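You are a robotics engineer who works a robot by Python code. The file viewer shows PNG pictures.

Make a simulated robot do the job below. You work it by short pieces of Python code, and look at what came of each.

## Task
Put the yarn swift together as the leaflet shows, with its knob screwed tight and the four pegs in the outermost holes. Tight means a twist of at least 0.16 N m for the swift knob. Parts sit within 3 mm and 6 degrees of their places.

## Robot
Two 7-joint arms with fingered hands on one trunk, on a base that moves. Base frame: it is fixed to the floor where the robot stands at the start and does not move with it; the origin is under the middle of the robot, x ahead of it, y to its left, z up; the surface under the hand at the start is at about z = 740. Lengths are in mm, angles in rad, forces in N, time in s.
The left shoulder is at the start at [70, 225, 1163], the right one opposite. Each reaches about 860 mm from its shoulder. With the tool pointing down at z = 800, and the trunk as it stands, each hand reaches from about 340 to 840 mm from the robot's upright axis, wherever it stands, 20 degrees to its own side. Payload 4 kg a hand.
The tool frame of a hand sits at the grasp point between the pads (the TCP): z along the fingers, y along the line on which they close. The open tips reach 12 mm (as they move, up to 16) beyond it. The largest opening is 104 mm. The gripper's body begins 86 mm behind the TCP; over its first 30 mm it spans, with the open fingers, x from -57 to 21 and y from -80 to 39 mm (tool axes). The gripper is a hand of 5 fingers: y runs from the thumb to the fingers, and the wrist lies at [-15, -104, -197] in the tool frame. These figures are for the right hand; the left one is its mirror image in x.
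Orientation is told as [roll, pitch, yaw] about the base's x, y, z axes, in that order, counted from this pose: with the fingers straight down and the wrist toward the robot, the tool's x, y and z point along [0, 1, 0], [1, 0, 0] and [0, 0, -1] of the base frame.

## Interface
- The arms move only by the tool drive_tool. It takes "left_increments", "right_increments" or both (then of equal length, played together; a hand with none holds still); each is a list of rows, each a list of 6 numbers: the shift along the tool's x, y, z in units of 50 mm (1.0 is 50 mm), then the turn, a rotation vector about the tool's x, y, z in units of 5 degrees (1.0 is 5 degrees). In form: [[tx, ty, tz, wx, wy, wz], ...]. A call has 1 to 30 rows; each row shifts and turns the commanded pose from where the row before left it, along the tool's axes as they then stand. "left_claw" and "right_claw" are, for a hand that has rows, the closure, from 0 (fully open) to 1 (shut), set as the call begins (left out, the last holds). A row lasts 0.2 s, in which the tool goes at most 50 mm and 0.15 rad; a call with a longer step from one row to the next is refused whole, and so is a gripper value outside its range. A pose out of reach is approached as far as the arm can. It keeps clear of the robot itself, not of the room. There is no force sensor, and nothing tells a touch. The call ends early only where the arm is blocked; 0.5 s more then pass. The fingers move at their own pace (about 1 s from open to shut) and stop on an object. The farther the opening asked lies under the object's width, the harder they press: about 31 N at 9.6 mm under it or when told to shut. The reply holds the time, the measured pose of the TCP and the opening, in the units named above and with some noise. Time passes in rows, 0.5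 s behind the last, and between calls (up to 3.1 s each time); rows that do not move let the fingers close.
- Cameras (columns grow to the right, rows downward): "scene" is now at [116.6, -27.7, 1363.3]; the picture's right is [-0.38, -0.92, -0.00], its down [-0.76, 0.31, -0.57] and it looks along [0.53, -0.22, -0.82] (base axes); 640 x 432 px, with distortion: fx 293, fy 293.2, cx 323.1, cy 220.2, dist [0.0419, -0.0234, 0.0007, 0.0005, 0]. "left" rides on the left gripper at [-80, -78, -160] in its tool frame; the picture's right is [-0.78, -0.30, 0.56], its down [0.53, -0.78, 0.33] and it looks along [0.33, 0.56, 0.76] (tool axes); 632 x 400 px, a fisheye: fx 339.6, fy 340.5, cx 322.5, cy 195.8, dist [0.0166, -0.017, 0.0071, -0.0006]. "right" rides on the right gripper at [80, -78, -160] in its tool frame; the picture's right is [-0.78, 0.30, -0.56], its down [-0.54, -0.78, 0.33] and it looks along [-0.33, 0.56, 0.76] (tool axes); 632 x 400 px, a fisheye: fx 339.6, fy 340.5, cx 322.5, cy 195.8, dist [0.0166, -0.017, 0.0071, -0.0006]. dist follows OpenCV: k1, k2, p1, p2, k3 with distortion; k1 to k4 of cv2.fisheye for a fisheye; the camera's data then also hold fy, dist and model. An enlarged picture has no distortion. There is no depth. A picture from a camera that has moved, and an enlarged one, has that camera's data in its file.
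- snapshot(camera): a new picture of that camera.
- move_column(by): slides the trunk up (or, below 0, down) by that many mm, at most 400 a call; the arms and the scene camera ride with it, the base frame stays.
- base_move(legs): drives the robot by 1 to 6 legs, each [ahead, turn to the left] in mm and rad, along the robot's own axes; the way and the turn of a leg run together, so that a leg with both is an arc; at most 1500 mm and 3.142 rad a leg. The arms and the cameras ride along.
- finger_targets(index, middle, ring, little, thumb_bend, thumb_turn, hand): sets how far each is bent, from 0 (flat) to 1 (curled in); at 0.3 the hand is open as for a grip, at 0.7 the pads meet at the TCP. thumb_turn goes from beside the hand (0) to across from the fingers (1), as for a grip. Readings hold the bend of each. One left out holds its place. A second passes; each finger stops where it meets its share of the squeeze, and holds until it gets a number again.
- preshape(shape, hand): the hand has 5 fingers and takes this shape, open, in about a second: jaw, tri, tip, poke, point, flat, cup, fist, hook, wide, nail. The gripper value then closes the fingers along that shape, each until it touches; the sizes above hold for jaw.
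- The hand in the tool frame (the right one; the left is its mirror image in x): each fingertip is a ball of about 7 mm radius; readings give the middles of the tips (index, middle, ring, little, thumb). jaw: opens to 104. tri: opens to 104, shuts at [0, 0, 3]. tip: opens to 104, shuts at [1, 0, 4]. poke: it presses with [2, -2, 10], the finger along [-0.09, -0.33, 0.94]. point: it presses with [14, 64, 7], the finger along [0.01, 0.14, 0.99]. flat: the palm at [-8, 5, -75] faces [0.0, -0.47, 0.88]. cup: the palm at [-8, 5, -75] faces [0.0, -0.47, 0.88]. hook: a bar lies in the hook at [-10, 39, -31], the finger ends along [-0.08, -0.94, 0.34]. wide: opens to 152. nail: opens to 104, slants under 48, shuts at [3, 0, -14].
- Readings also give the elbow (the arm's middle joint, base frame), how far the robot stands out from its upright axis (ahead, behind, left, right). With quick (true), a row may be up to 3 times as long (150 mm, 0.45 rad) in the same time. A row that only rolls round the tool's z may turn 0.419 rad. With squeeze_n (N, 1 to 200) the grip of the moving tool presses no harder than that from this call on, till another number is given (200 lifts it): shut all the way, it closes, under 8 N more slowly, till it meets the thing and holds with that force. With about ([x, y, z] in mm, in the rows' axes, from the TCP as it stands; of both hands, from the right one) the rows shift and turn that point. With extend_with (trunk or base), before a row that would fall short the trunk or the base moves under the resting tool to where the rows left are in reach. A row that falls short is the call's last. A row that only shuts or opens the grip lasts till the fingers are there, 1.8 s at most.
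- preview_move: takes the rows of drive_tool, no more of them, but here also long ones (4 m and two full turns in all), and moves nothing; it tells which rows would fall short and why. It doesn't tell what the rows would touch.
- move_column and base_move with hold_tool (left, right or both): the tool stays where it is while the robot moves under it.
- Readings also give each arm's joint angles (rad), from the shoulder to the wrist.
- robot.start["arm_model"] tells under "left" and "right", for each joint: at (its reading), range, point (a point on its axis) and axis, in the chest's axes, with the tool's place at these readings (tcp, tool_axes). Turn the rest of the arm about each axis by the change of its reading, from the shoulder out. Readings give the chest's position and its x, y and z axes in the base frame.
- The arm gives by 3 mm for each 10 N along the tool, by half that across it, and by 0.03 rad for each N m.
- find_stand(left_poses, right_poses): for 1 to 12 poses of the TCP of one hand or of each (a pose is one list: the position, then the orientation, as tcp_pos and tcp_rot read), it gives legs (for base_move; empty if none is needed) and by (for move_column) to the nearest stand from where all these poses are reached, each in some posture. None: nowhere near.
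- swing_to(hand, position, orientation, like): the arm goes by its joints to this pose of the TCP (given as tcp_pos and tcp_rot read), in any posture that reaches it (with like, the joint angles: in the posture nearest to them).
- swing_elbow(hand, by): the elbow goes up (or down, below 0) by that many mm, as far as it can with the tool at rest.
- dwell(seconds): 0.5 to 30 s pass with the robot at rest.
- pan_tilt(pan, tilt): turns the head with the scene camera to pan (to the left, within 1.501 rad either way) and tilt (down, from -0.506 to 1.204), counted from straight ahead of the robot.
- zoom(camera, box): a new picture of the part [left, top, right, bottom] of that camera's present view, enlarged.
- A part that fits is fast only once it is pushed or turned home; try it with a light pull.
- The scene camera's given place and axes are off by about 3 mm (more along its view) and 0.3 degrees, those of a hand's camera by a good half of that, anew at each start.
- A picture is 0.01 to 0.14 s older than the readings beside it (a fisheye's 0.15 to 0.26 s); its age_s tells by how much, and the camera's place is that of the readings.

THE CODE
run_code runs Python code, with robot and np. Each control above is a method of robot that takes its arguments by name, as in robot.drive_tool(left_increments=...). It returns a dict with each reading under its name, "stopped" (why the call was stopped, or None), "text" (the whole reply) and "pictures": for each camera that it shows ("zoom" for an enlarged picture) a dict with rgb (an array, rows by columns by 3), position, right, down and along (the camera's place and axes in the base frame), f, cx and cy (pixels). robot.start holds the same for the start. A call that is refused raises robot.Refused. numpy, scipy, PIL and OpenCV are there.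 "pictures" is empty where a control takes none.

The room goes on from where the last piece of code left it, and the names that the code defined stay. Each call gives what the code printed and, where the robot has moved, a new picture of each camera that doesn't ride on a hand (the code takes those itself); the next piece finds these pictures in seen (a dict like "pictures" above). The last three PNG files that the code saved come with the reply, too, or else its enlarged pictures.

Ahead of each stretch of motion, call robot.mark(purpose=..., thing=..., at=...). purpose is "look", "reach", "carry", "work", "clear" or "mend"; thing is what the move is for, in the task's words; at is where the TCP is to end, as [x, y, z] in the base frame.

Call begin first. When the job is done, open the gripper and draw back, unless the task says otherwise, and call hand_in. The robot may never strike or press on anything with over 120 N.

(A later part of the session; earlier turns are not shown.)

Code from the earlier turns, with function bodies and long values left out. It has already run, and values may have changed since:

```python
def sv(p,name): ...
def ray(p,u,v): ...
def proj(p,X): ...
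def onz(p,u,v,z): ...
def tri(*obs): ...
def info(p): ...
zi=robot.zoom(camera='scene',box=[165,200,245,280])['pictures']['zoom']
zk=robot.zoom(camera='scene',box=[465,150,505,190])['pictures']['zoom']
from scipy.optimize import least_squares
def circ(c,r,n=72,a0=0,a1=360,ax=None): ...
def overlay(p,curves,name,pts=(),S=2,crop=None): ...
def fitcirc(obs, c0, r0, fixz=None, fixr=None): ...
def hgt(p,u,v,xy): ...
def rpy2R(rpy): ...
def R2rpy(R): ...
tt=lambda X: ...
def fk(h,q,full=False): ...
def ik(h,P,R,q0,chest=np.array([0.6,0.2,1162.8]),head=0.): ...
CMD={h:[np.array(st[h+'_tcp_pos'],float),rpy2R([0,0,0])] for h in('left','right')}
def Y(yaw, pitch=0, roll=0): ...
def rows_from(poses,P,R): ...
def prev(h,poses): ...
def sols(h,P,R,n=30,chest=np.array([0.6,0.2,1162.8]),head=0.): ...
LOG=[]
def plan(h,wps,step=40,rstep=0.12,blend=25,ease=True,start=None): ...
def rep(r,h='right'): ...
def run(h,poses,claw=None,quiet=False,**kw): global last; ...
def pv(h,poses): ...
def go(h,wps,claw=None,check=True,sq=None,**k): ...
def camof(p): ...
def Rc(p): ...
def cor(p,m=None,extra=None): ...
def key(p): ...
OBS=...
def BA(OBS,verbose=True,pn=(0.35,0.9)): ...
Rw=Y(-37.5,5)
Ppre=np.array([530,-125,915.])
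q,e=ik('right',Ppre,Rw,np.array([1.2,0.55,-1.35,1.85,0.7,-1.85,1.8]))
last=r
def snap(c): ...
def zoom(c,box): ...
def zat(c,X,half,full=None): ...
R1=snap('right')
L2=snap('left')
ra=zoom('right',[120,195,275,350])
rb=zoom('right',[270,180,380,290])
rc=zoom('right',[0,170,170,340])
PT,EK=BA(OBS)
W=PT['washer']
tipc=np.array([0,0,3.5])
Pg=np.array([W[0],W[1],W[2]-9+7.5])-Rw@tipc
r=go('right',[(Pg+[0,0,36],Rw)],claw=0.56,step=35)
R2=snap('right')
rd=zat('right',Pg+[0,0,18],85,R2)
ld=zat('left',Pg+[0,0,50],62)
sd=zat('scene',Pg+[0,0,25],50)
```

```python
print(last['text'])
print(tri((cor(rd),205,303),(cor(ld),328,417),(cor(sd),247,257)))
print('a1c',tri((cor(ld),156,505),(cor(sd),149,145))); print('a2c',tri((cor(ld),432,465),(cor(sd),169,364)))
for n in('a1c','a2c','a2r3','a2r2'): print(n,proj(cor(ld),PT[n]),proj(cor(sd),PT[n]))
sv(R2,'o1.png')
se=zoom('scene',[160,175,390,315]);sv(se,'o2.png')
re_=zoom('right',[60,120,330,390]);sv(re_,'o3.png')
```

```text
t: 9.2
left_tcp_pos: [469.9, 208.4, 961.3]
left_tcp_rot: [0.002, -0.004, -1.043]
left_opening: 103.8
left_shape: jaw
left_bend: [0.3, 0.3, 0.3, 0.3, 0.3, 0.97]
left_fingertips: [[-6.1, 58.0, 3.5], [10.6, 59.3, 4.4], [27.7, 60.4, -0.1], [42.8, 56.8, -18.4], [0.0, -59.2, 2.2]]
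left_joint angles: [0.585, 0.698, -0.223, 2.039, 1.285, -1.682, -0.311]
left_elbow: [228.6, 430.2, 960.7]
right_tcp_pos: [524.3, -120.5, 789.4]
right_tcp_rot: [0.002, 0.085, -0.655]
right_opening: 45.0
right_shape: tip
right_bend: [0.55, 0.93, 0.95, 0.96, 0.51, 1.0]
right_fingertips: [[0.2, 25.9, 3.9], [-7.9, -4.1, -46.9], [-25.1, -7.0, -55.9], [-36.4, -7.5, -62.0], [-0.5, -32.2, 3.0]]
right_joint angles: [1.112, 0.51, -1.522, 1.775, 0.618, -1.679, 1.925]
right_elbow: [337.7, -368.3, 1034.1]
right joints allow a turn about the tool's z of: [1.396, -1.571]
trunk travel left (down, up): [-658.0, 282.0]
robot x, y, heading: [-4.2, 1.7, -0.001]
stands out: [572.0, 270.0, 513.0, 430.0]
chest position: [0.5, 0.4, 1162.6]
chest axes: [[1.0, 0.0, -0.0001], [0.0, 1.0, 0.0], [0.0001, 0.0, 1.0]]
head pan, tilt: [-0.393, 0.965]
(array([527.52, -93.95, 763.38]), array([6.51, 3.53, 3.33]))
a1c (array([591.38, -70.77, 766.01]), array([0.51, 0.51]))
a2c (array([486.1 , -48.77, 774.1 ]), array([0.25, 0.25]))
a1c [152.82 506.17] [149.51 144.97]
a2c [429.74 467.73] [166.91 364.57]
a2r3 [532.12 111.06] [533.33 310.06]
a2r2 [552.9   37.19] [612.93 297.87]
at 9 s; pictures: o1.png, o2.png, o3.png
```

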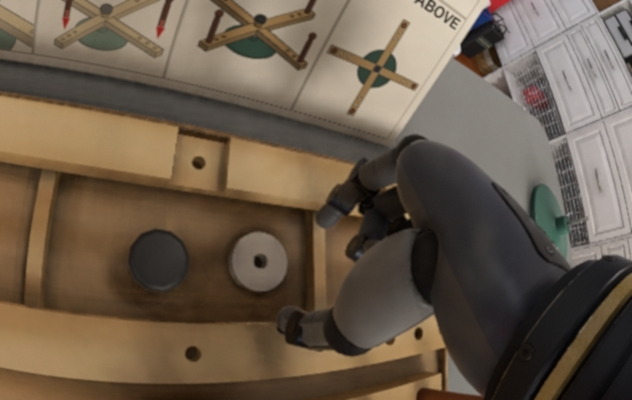

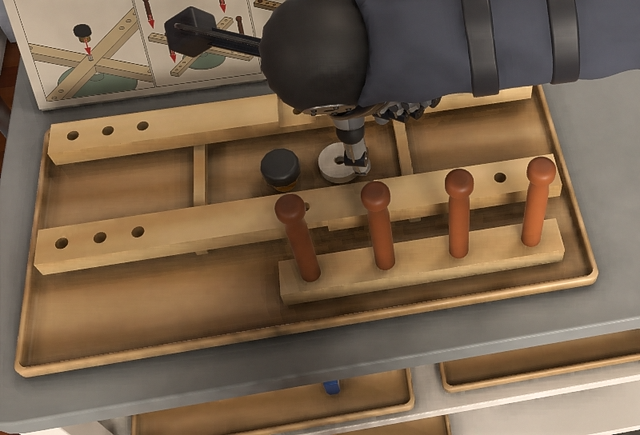

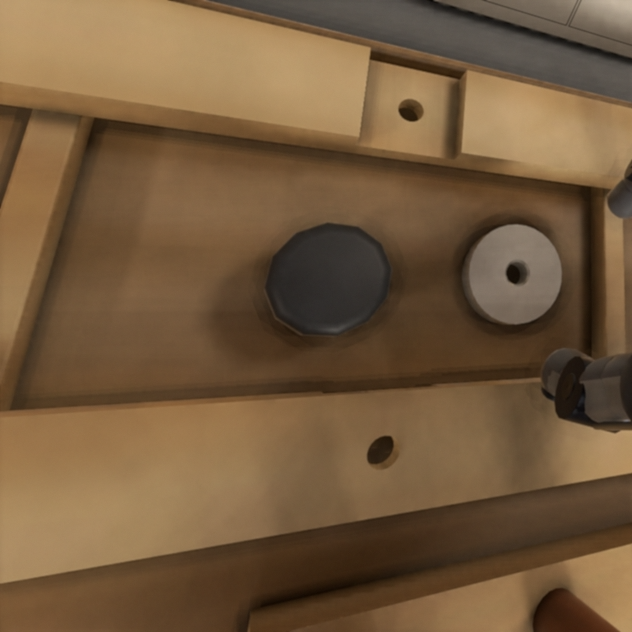

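```python
for p,u,v in [(rd,205,303),(ld,328,417),(sd,247,257),(se,338,160),(re_,517,272)]: print(p['cam'],p['age_s'],onz(cor(p),u,v,753.2))
R2=snap('right');rd2=zat('right',[528,-95,753],70,R2);ld2=zat('left',[528,-105,780],55);sd2=zat('scene',[528,-95,760],45)
rsp=zoom('right',[505,170,605,270])
sv(rd2,'o1.png');sv(ld2,'o2.png');sv(rsp,'o3.png')
```

```text
right 0.218 [ 527.34 -105.17  753.2 ]
left 0.176 [531.6  -98.51 753.2 ]
scene 0.034 [534.57 -91.68 753.2 ]
scene 0.034 [534.82 -90.11 753.2 ]
right 0.218 [ 527.41 -104.91  753.2 ]
at 9 s; pictures: o1.png, o2.png, o3.png
```

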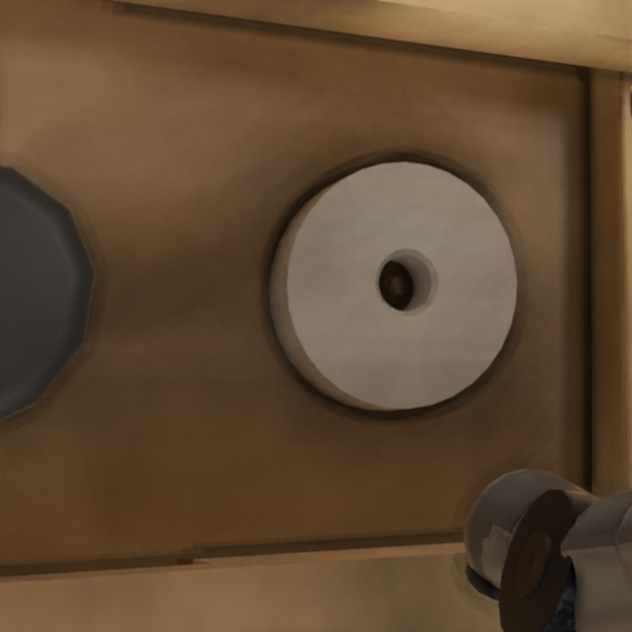

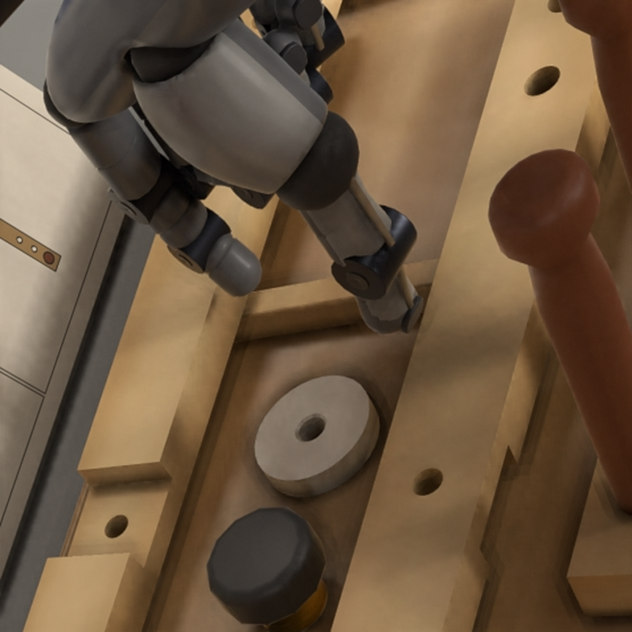

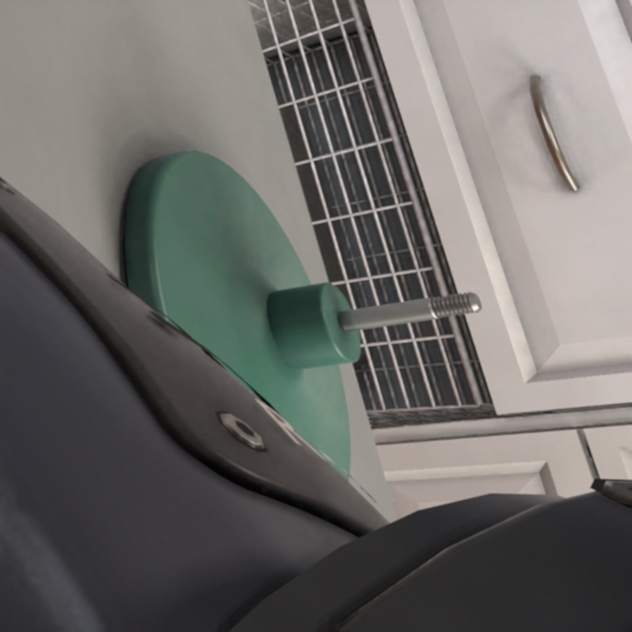

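```python
r=robot.dwell(seconds=0.5);last=r;rep(r)
R2=snap('right');rd2=zat('right',[535,-85,753],70,R2);ld2=zat('left',[535,-95,780],55);sd2=zat('scene',[535,-85,760],45)
rsp2=zoom('right',[525,190,595,260])
sv(rd2,'o1.png');sv(ld2,'o2.png');sv(sd2,'o3.png')
```

```text
t 9.7 stop None | pos [ 524.3 -120.5  789.8] rpy [  0.     4.76 -37.47] | err [-0.23 -0.37 -0.93] [-0.15 -0.19  0.03] | open 45.7
   q [1.114, 0.51, -1.522, 1.777, 0.618, -1.681, 1.925] elbow [335.9, -369.1, 1034.2] chest [0.6, 0.5, 1162.6]
   tips [[-0.3, 29.8, 4.0], [-9.0, -3.5, -46.6], [-25.1, -7.4, -55.3], [-36.4, -7.5, -62.0], [0.1, -30.6, 2.7]]
at 10 s; pictures: scene, o1.png, o2.png, o3.png
```

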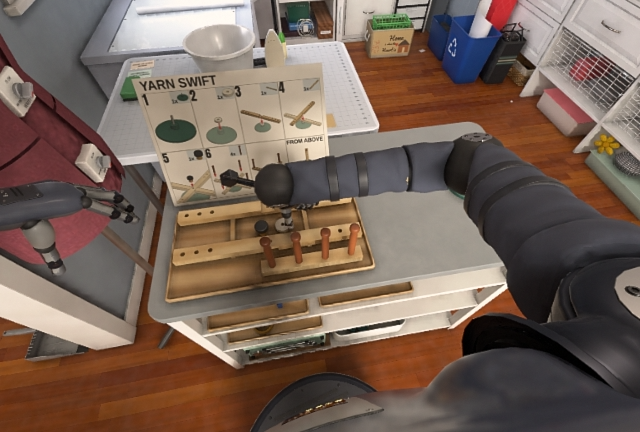

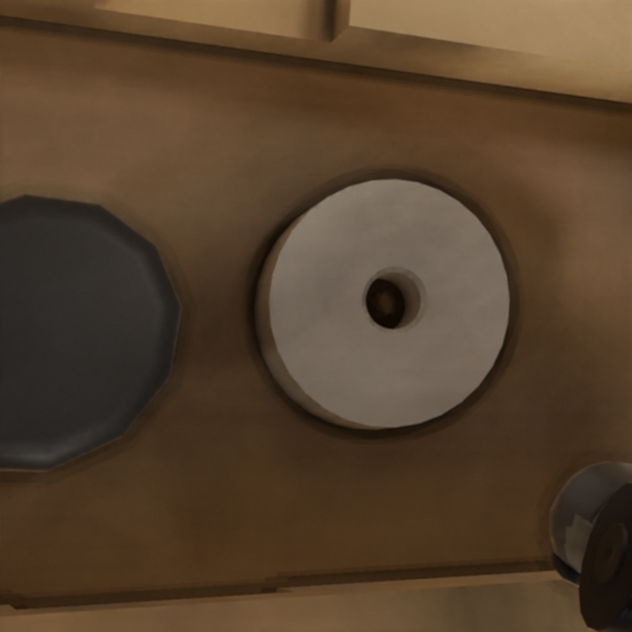

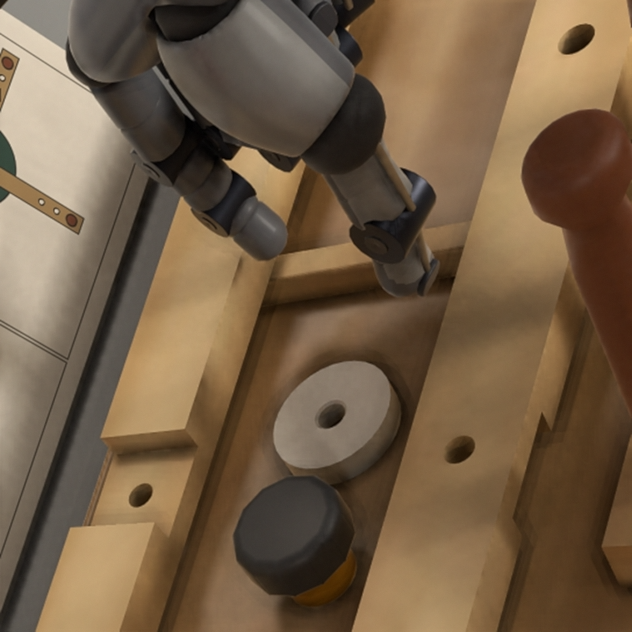

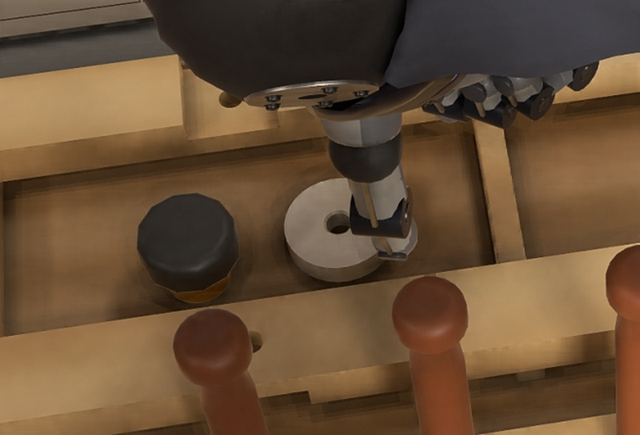

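```python
OBS['washer2']=[(rd2,395,297),(ld2,330,414),(sd2,338,222)]
OBS['a1c']+=[(ld2,141,495)];OBS['a2c']+=[(ld2,459,449)];OBS['a2r3']+=[(ld2,576,38)];OBS['n3']+=[(ld2,185,428),(rd2,348,25)];OBS['n2']+=[(ld2,101,438)]
OBS['sptop']=[(zk,319,112),(rsp,477,302)];OBS['spthr']=[(zk,298,149),(rsp,431,308)];OBS['spbase']=[(zk,251,229),(rsp,343,321)]
OBS['hc']=OBS['hc'][:3]
PT,EK=BA(OBS)
def toolpose(r,h='right'): return np.array(r[h+'_tcp_pos']),rpy2R(r[h+'_tcp_rot'])
P,Rr=toolpose(last)
c2=lambda p:cor(p,extra=EK.get(key(p),np.zeros(6)))
X,e=tri((c2(rd2),611,553),(c2(ld2),374,241));print('thumb IP cap',Rr.T@(X-P),e)
tips=[P+Rr@np.array(t) for t in last['right_fingertips']]
overlay(c2(ld2),[circ(tips[0],7,ax=ld2['position']-tips[0]),circ(tips[4],7,ax=ld2['position']-tips[4])],'o1.png',pts=tips)
rd3=zat('right',P,85,R2)
overlay(c2(rd3),[circ(tips[0],7,ax=rd3['position']-tips[0]),circ(tips[4],7,ax=rd3['position']-tips[4])],'o2.png',pts=tips)
```

```text
scene [ 0.18 -0.51  2.99 -0.38 -0.58 -0.23]
left [ 0.38  0.21 -0.64 -0.23  1.31  0.59]
right [ 1.34 -1.2   2.19  1.48  0.19 -0.49]
washer [ 524.27 -119.41  753.52] [0.41 0.15 0.26 0.16 0.28]
a1c [592.51 -70.68 765.72] [0.31 0.05 0.33 0.2  0.11 0.38]
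a2c [486.68 -47.78 774.55] [0.13 0.69 0.11 0.14 0.46 0.22]
a1r3 [ 563.52 -202.59  775.31] [0.21 0.21 0.1  0.16]
a1r2 [ 557.1  -232.15  774.94] [0.16 0.32 0.1  0.18]
a1r1 [ 550.54 -261.47  775.44] [0.41 0.14 0.09]
a2r3 [ 457.54 -179.63  774.83] [0.05 0.04 0.25 0.24]
a2r2 [ 451.18 -208.96  774.72] [0.21 0.28 0.21]
a2r1 [ 444.77 -238.31  774.36] [0.18 0.31]
thumb [ 360.6  -442.27 1007.91] [0.25 0.05]
hc [451.68 -13.95 764.31] [0.47 0.27 0.13]
n1 [611.38 -58.42 774.32] [0.21 0.19 0.15]
n2 [604.75 -90.34 774.24] [0.49 0.47 0.24 0.53 0.24 0.33]
n3 [573.3  -83.75 773.83] [0.16 0.38 0.6  0.2  0.37 0.12]
a1l2 [627.56  90.06 775.44] [0.01 0.04]
a1l3 [621.55  61.05 774.8 ] [0.06 0.21]
a2l3 [515.72  83.98 775.  ] [0.06 0.2 ]
washer2 [534.77 -91.27 753.84] [0.11 0.26 0.13]
sptop [ 480.18 -630.86  818.37] [0.17 0.1 ]
spthr [ 480.49 -632.12  805.24] [0.33 0.19]
spbase [ 480.43 -632.33  778.34] [0.05 0.03]
thumb IP cap [  7.62 -40.3  -19.49] [0.06 0.06]
at 10 s; pictures: o1.png, o2.png
```

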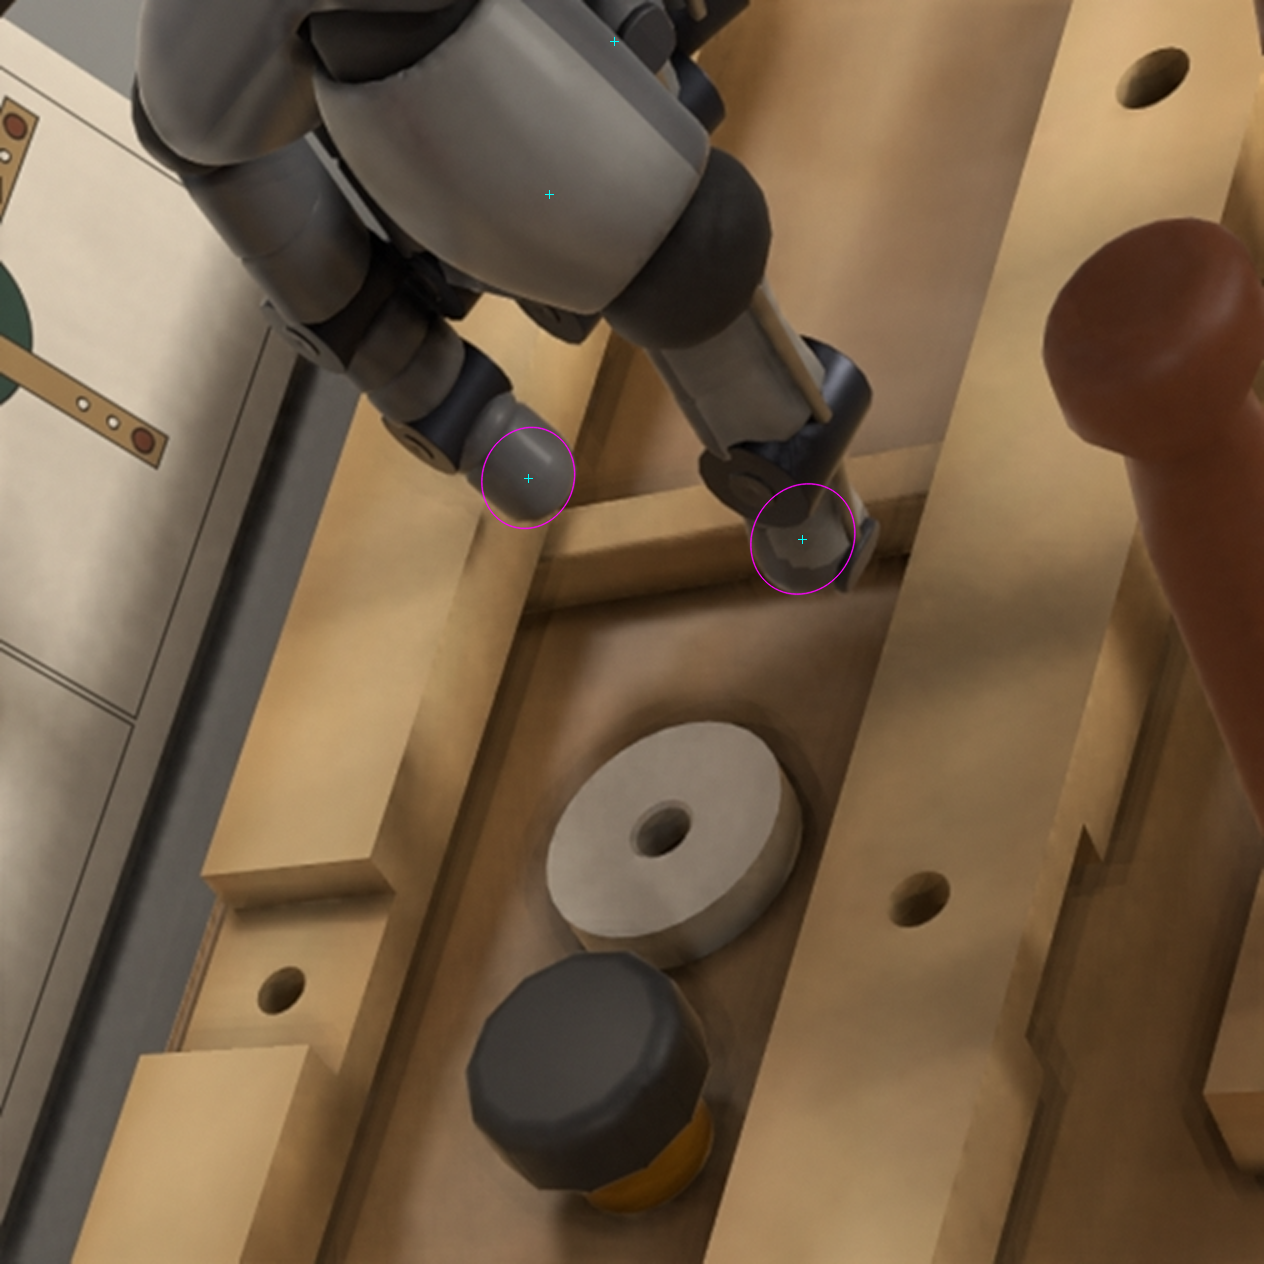

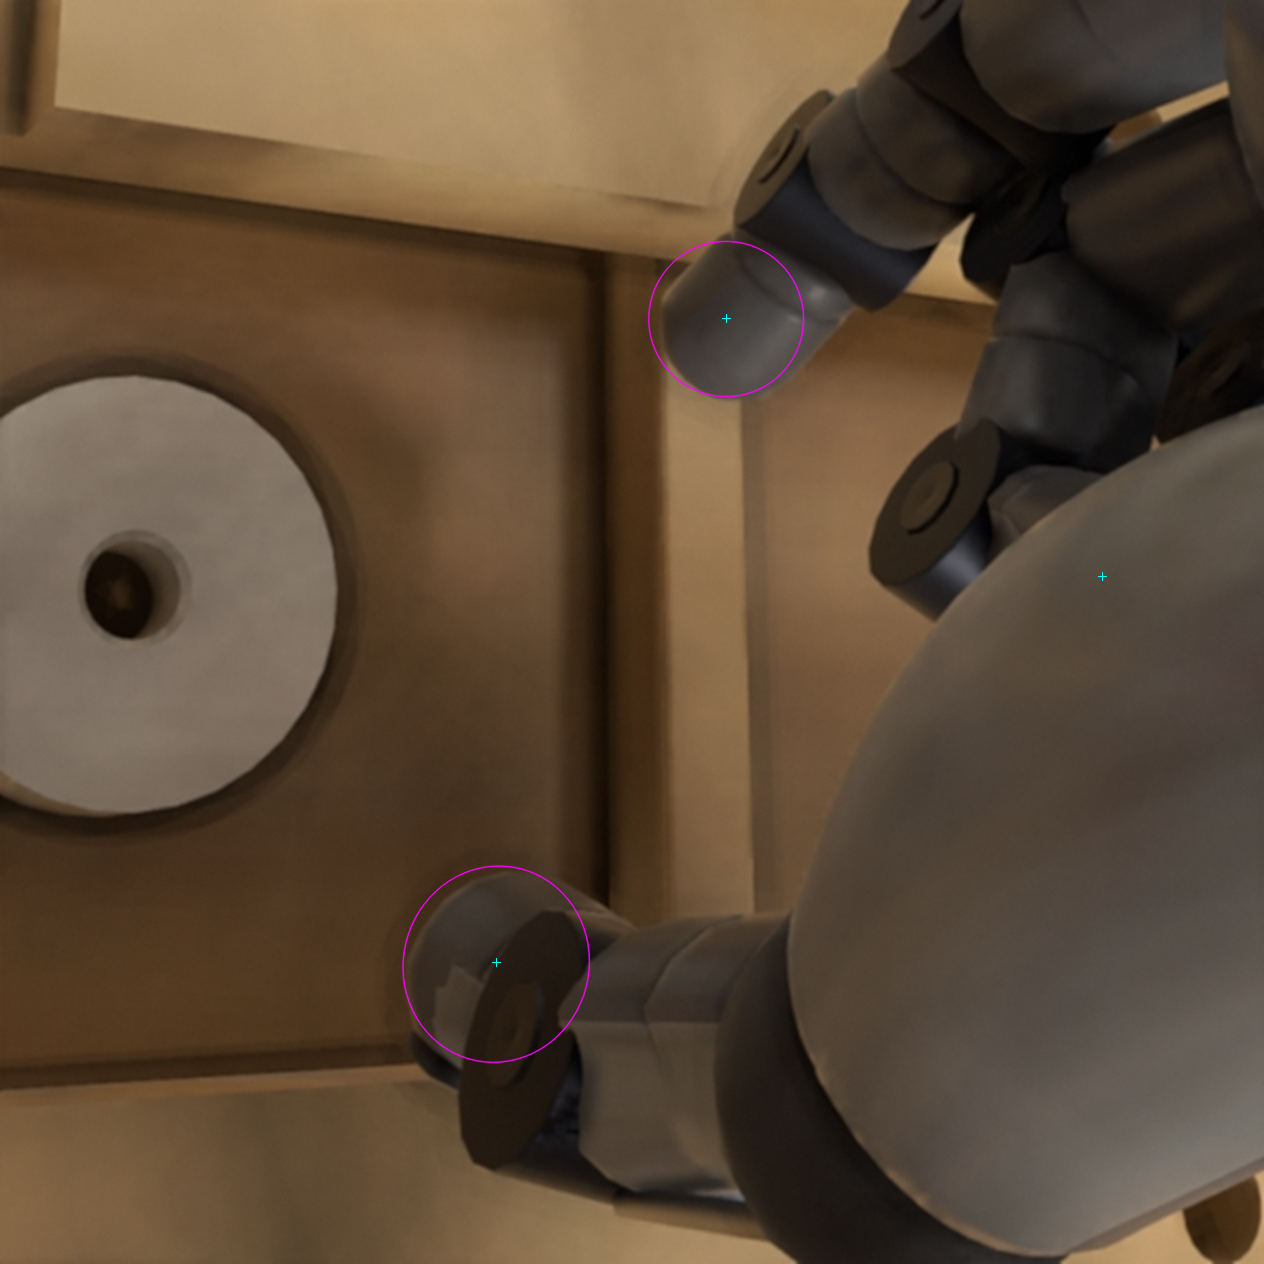

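```python
X,e=tri((c2(rd3),777/2,157/2),(c2(ld2),418/2,441/2));print('index DIP cap',Rr.T@(X-P),e)
X,e=tri((c2(rd3),930/2,5/2),(c2(ld2),303/2,343/2));print('index PIP cap',Rr.T@(X-P),e)
X,e=tri((c2(rd3),515/2,1032/2),(c2(ld2),748/2,485/2));print('thumb IP cap',Rr.T@(X-P),e)
kn,e=fitcirc([(c2(ra),u,v) for u,v in [(150,248),(185,252),(214,272),(227,302)]]+[(c2(ld2),u,v) for u,v in [(234,535),(244,503),(268,482),(298,476),(320,478)]]+[(c2(sd2),u,v) for u,v in [(138,230),(152,205),(172,194),(198,194),(220,204),(235,223)]],[538.7,-39,770],18);print('knob',kn,e)
nv=np.array([0.9763,-0.2164,0]);av=np.array([0.2164,0.9763,0]);W=PT['washer2']
def clear(yaw,pitch,dop=0):
    R=Y(yaw,pitch);Pg=W+[0,0,-1.7]-R@[0,0,3.3];out=[]
    for c,hw,rad in (([-1,-40.3+dop*.8,-19.5],9,7.5),([0,37.5-dop*.8,-14],8,6.5)):
        a=np.linspace(0,2*np.pi,36);pts=np.array([[c[0]+x,c[1]+rad*np.cos(t),c[2]+rad*np.sin(t)] for x in np.linspace(-hw,hw,7) for t in a])@R.T+Pg
        pts=pts[pts[:,2]<775];n=pts@nv
        out+=[n.min()-(PT['a2c']@nv+16),PT['a1c']@nv-16-n.max(),np.linalg.norm(pts[:,:2]-kn[:2],axis=1).min()-18]
    return np.array(out)
for yaw in (-55,-60,-65,35,42,50): print(yaw,clear(yaw,0,1),clear(yaw,-3,1))
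```

```text
index DIP cap [  7.6   36.29 -11.62] [0.07 0.07]
index PIP cap [ 12.71  36.55 -38.03] [0.31 0.31]
thumb IP cap [  7.61 -40.06 -19.01] [0.16 0.16]
knob [538.   -40.18 773.08  16.03] [ 0.22  0.01 -0.12 -0.   -0.71  0.65  0.6  -0.79 -0.01 -0.14  0.34  0.37 -0.62 -0.69  0.91]
-55 [-1.02 54.11  5.95 57.24 -1.34 56.19] [-1.88 54.95  5.96 56.52 -0.62 55.27]
-60 [ 1.26 51.64  2.34 54.89  0.84 57.64] [ 0.47 52.41  2.35 54.23  1.49 56.7 ]
-65 [ 3.84 49.05 -1.48 52.42  3.27 58.95] [ 3.13 49.75 -1.47 51.82  3.86 58.  ]
35 [ 2.73 50.17 53.51 54.89  0.83 14.  ] [ 1.95 50.94 54.53 54.23  1.49 14.  ]
42 [ 6.57 46.36 56.01 51.41  4.32  9.8 ] [ 5.9  47.03 57.07 50.84  4.88  9.8 ]
50 [11.58 41.83 58.55 47.23  8.87  4.37] [11.04 42.36 59.65 46.78  9.32  4.36]
at 10 s; pictures: none, as the robot has not moved
```

```python
Rw=Y(44,-1.5);Pg=np.array([W[0],W[1],751.6])-Rw@[0,-0.4,3.5]
robot.mark(purpose='reach',thing='washer',at=Pg.round().tolist())
r=go('right',[(Pg+[0,0,40],Rw),(Pg+[0,0,10],Rw,15),(Pg,Rw,6)],rstep=0.14,blend=15)
R3=snap('right');rd=zat('right',Pg,80,R3);ld=zat('left',Pg+[0,0,10],45)
```

```text
t 13.0 stop None | pos [535.5 -89.9 758.2] rpy [-0.11 -1.38 43.77] | err [0.51 1.15 3.09] [-0.17  0.01 -0.23] | open 45.3
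   q [1.257, 0.696, -1.803, 1.703, 0.869, -0.576, 0.59] elbow [321.9, -420.8, 1078.9] chest [-1.3, 1.4, 1160.4]
   tips [[-0.3, 29.8, 4.0], [-9.0, -3.5, -46.6], [-25.1, -7.4, -55.3], [-36.4, -7.5, -62.0], [0.1, -30.6, 2.7]]
at 13 s; pictures: scene, 084_zoom.png, 086_zoom.png
```

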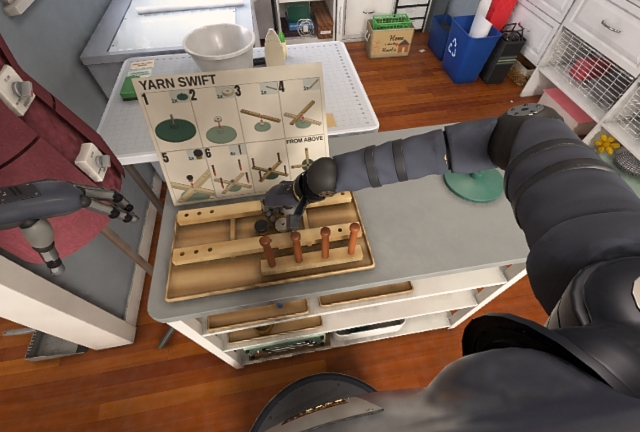

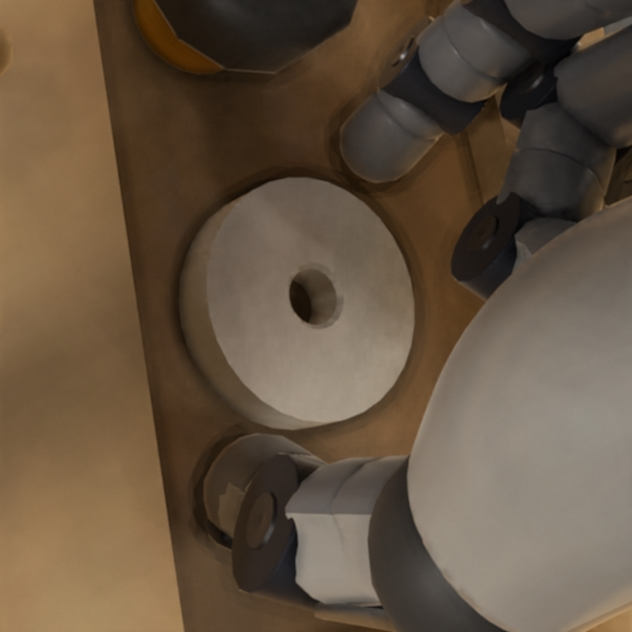

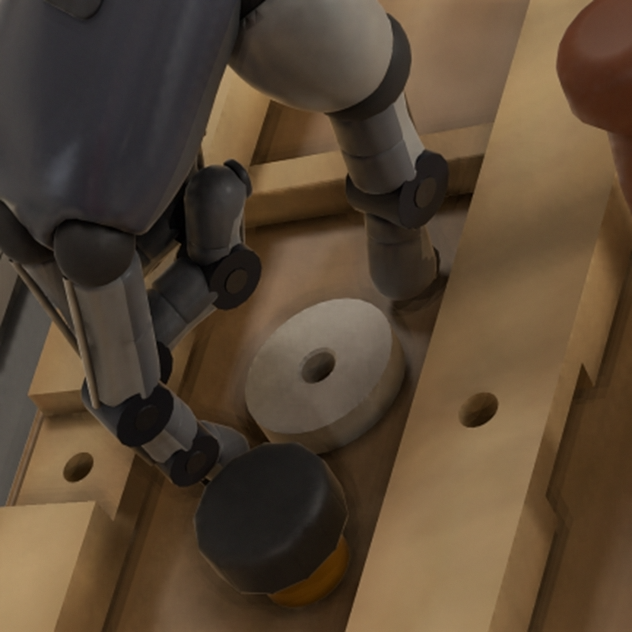

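```python
print(last['text'][-420:])
P,Rr=toolpose(last)
X,e=tri((cor(rd),316,296),(cor(ld),318,365));print('washer',X,e,Rr.T@(X-P))
X,e=tri((cor(rd),316,296));
tips=[P+Rr@np.array(t) for t in last['right_fingertips']];print(tips[0],tips[4])
print('proj a1c',proj(cor(ld),PT['a1c']),'a2c',proj(cor(ld),PT['a2c']))
overlay(cor(rd),[circ(W,19),circ(W-[0,0,9],19),circ(tips[0],6.5,ax=rd['position']-tips[0]),circ(tips[4],6.5,ax=rd['position']-tips[4])],'o1.png')
sd=zat('scene',Pg+[0,0,40],50);sv(sd,'o2.png');sv(snap('left'),'o3.png')
```

```text
, 0.696, -1.803, 1.703, 0.869, -0.576, 0.59]
right_elbow: [321.9, -420.8, 1078.9]
right joints allow a turn about the tool's z of: [2.793, -0.175]
trunk travel left (down, up): [-658.0, 282.0]
robot x, y, heading: [-4.2, 1.7, -0.001]
stands out: [594.0, 270.0, 513.0, 495.0]
chest position: [-1.3, 1.4, 1160.4]
chest axes: [[1.0, 0.0, 0.0005], [0.0, 1.0, -0.0001], [-0.0005, 0.0001, 1.0]]
head pan, tilt: [-0.393, 0.965]
washer [533.14 -90.87 755.65] [0.25 0.25] [ 0.93 -2.44  2.49]
[557.29 -69.45 754.92] [ 513.39 -110.95  754.77]
proj a1c [ 75.27 471.32] a2c [473.63 416.5 ]
at 13 s; pictures: o1.png, o2.png, o3.png
```

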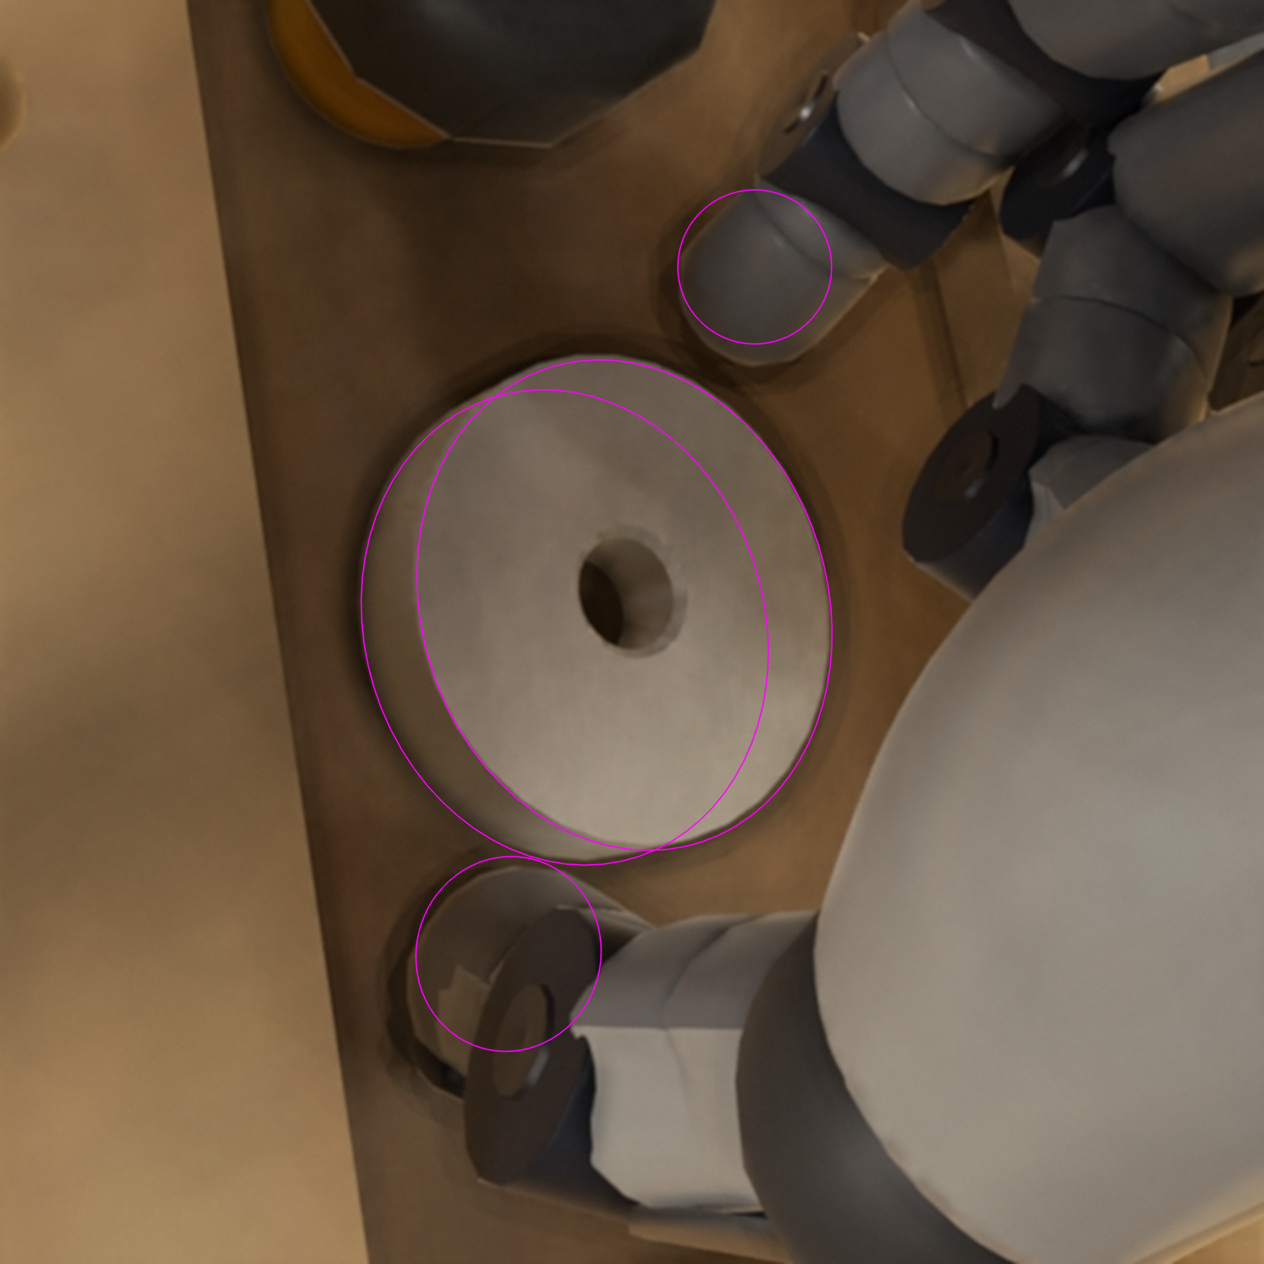

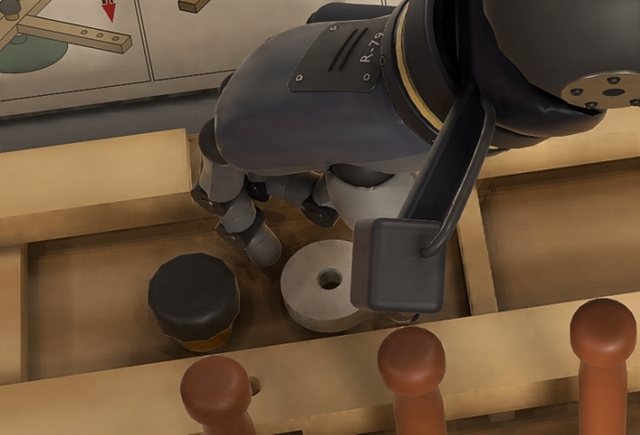

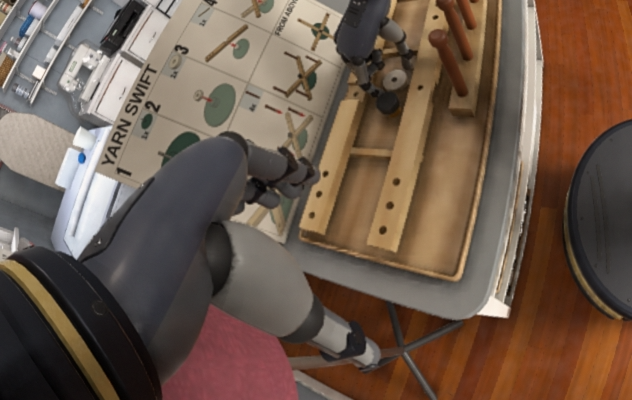

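```python
r=robot.dwell(seconds=0.5);last=r;rep(r)
R3=snap('right');rd=zat('right',Pg,80,R3);ld=zat('left',Pg+[0,0,10],45)
```

```text
t 13.5 stop None | pos [535.7 -89.7 758.1] rpy [-0.11 -1.26 43.77] | err [0.71 1.35 2.99] [-0.25  0.09 -0.23] | open 45.5
   q [1.258, 0.695, -1.803, 1.702, 0.873, -0.578, 0.588] elbow [319.4, -421.9, 1073.2] chest [-1.1, 1.3, 1160.3]
   tips [[-0.3, 29.8, 4.0], [-9.0, -3.5, -46.6], [-25.1, -7.4, -55.3], [-36.4, -7.5, -62.0], [0.1, -30.6, 2.7]]
at 13 s; pictures: scene, 093_zoom.png, 095_zoom.png
```

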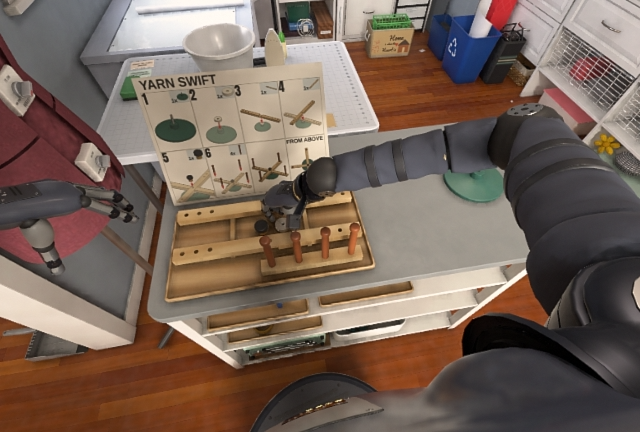

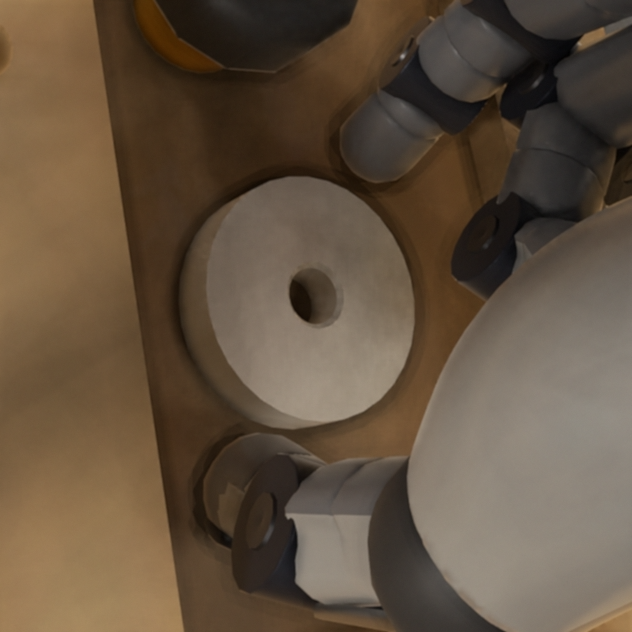

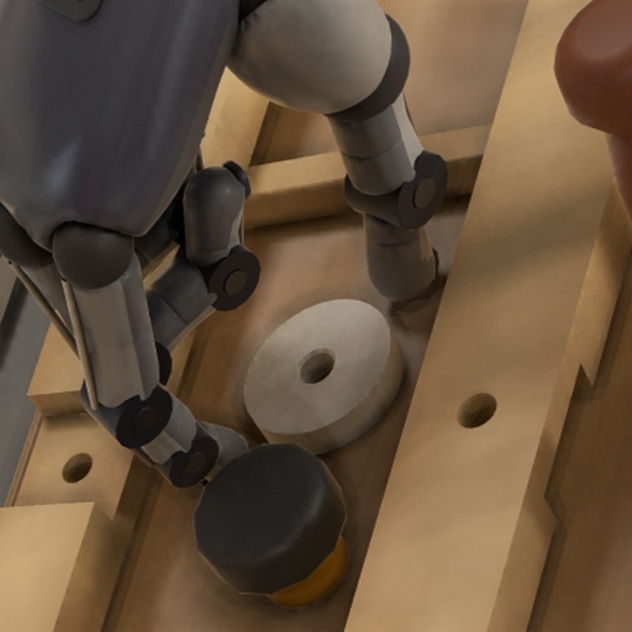

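```python
print(last['left_tcp_pos'],last['left_tcp_rot'],ld['position'],ld2['position'])
P,Rr=toolpose(last)
def fitcam(p,known):
    def res(x):
        q=cor(p,extra=x); return np.r_[np.concatenate([proj(q,X)-[u,v] for X,u,v in known])/1.5,x/[2,2,2,3,3,3]]
    s=least_squares(res,np.zeros(6)); return cor(p,extra=s.x),s.x,s.fun[:-6]*1.5
ldc,x,f=fitcam(ld,[(PT['a1c'],76,468),(PT['a2c'],477,410),(W,317,366),(PT['n2'],28,397),(PT['n1'],-50,505)][:4]);print(x,f)
feat=[([7.6,36.3,-11.6],192,467),([12.7,36.5,-38],143,414),([7.6,-40.1,-19.2],425,192)]
def res(d):
    q=cor(rd);q['position']=q['position']+d
    return np.r_[np.concatenate([proj(ldc,P+d+Rr@np.array(X))-[u,v] for X,u,v in feat]),(proj(q,W)-[316,296])/1.5]
s=least_squares(res,np.zeros(3));print('hand offset',s.x,s.fun)
# the arm model's own view
for rr_ in LOG+[last]:
    T,Rt=fk('right',np.array(rr_['right_joint angles']));C=np.array(rr_['chest axes']).T
    print(C@T+rr_['chest position']-np.array(rr_['right_tcp_pos']))
```

```text
[469.4, 208.5, 961.3] [0.002, -0.004, -1.043] [ 361.9  235.2 1120.3] [ 363.1  235.3 1119.2]
[-0.29  0.84  0.92  0.77 -0.92  1.26] [ 1.35 -0.27 -0.05  1.42 -0.78 -0.57 -0.53 -0.7 ]
hand offset [ 1.89  0.02 -1.81] [-0.92 -1.69 11.55 -5.78 -7.97  5.45 -1.43  3.1 ]
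[0.33 1.52 0.32]
[-0.86  0.8   0.59]
[-0.23  0.92 -0.98]
[-0.23  0.63 -0.98]
at 13 s; pictures: none, as the robot has not moved
```

```python
Pp,Rp=np.array([524.3,-120.5,789.8]),rpy2R(np.radians([0,4.76,-37.47]))
F=[((402,57),(418/2,441/2),(192,467)),((261,520),(748/2,485/2),(425,192))]
ld2c=c2(ld2)
def res(x):
    d=x[:3];q=cor(rd);q['position']=q['position']+d;o=[(proj(q,W)-[316,296])]
    for i,(a,b,c) in enumerate(F):
        X=x[3+3*i:6+3*i];o+=[proj(q,P+d+Rr@X)-a,proj(ld2c,Pp+Rp@X)-b,proj(ldc,P+d+Rr@X)-c]
    return np.concatenate(o)
s=least_squares(res,[0,0,0,7.6,36.3,-11.6,7.6,-40,-19]);print(s.x,s.fun)
d=s.x[:3]
tips=[P+d+Rr@np.array(t) for t in last['right_fingertips']]
overlay(ldc,[circ(W,19),circ(W-[0,0,9],19),circ(tips[0],6.5,ax=ld['position']-tips[0]),circ(tips[4],6.5,ax=ld['position']-tips[4])],'o1.png',pts=[[tips[4][0],tips[4][1],W[2]-9]])
print(tips[0],tips[4])
```

```text
[  2.26  -0.51  -3.19   6.92  35.71 -10.52   8.6  -41.67 -20.63] [-0.37  0.3   1.99 -2.91  4.25  1.21  2.39 -0.33 -1.13  0.49 -0.44 -0.9  -1.55  0.18]
[559.75 -69.76 751.57] [ 515.84 -111.26  751.54]
at 13 s; pictures: o1.png
```

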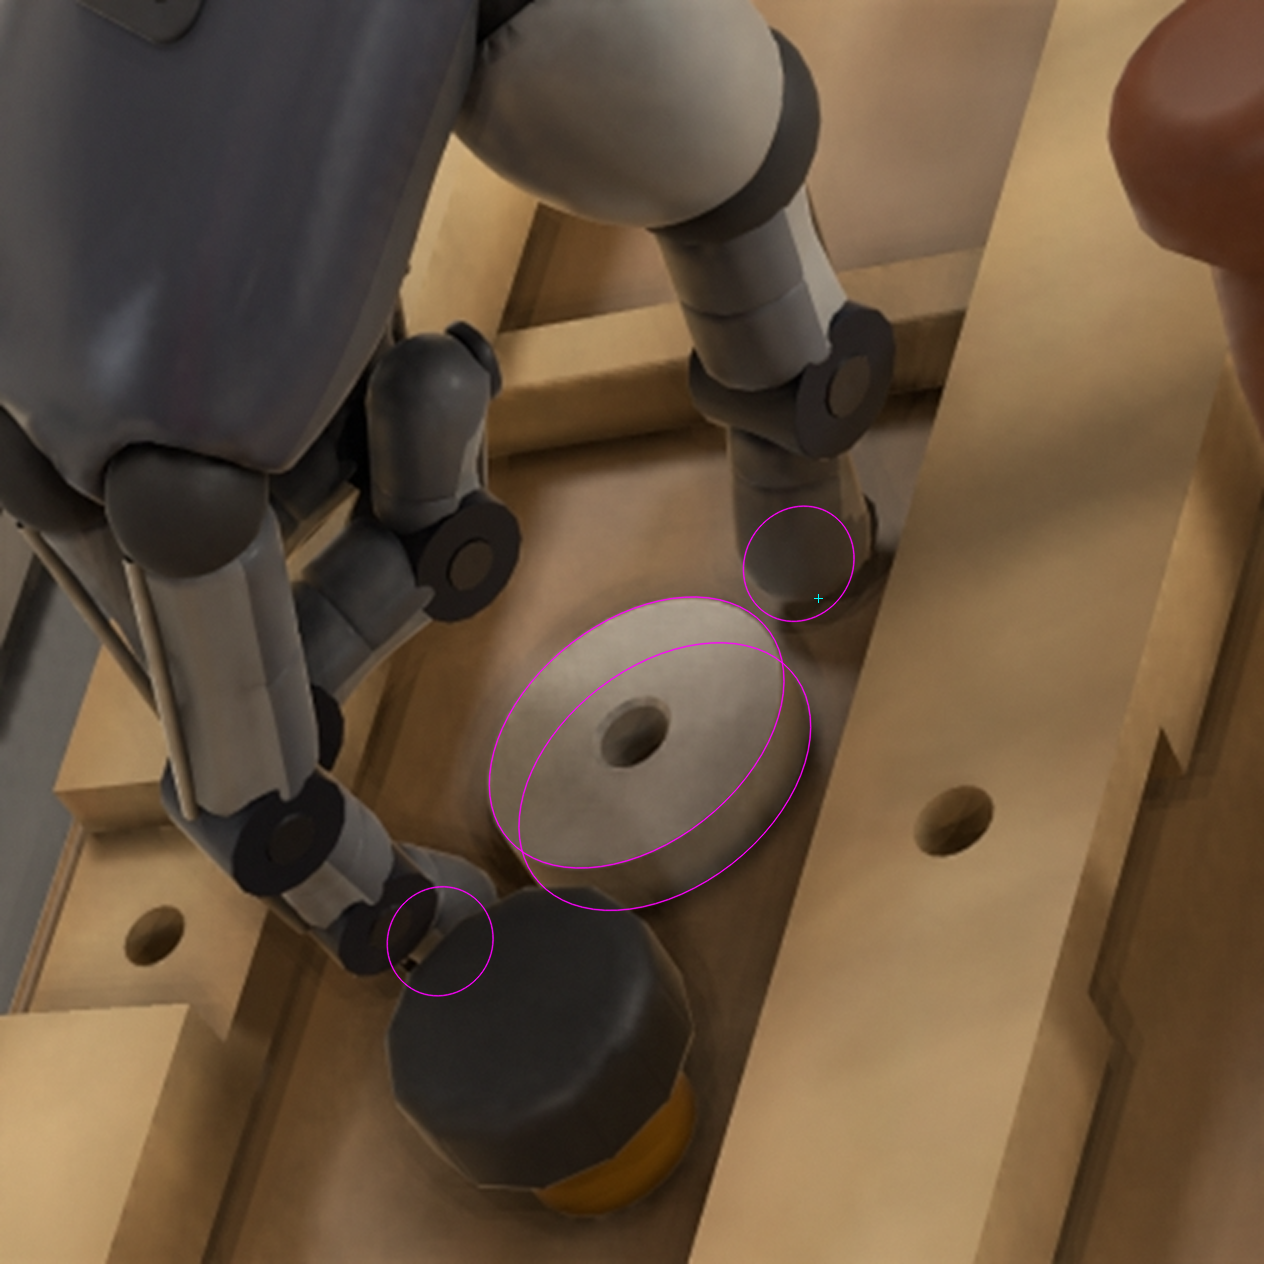

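```python
r=run('right',[(CMD['right'][0]+[0,0,-2],Rw)])
rd4=zat('right',Pg,80,R3);ld4=zat('left',Pg+[0,0,10],45)
```

```text
t 14.1 stop None | pos [536.1 -90.8 758.5] rpy [-0.17 -1.15 43.83] | err [1.11 0.25 5.39] [-0.37  0.14 -0.17] | open 46.4
   q [1.258, 0.693, -1.803, 1.702, 0.873, -0.579, 0.59] elbow [321.9, -421.5, 1074.7] chest [-1.5, 1.4, 1160.3]
   tips [[-0.3, 29.8, 4.0], [-9.0, -3.5, -46.6], [-25.1, -7.4, -55.3], [-36.4, -7.5, -62.0], [0.1, -30.6, 2.7]]
at 14 s; pictures: scene, 098_zoom.png, 100_zoom.png
```

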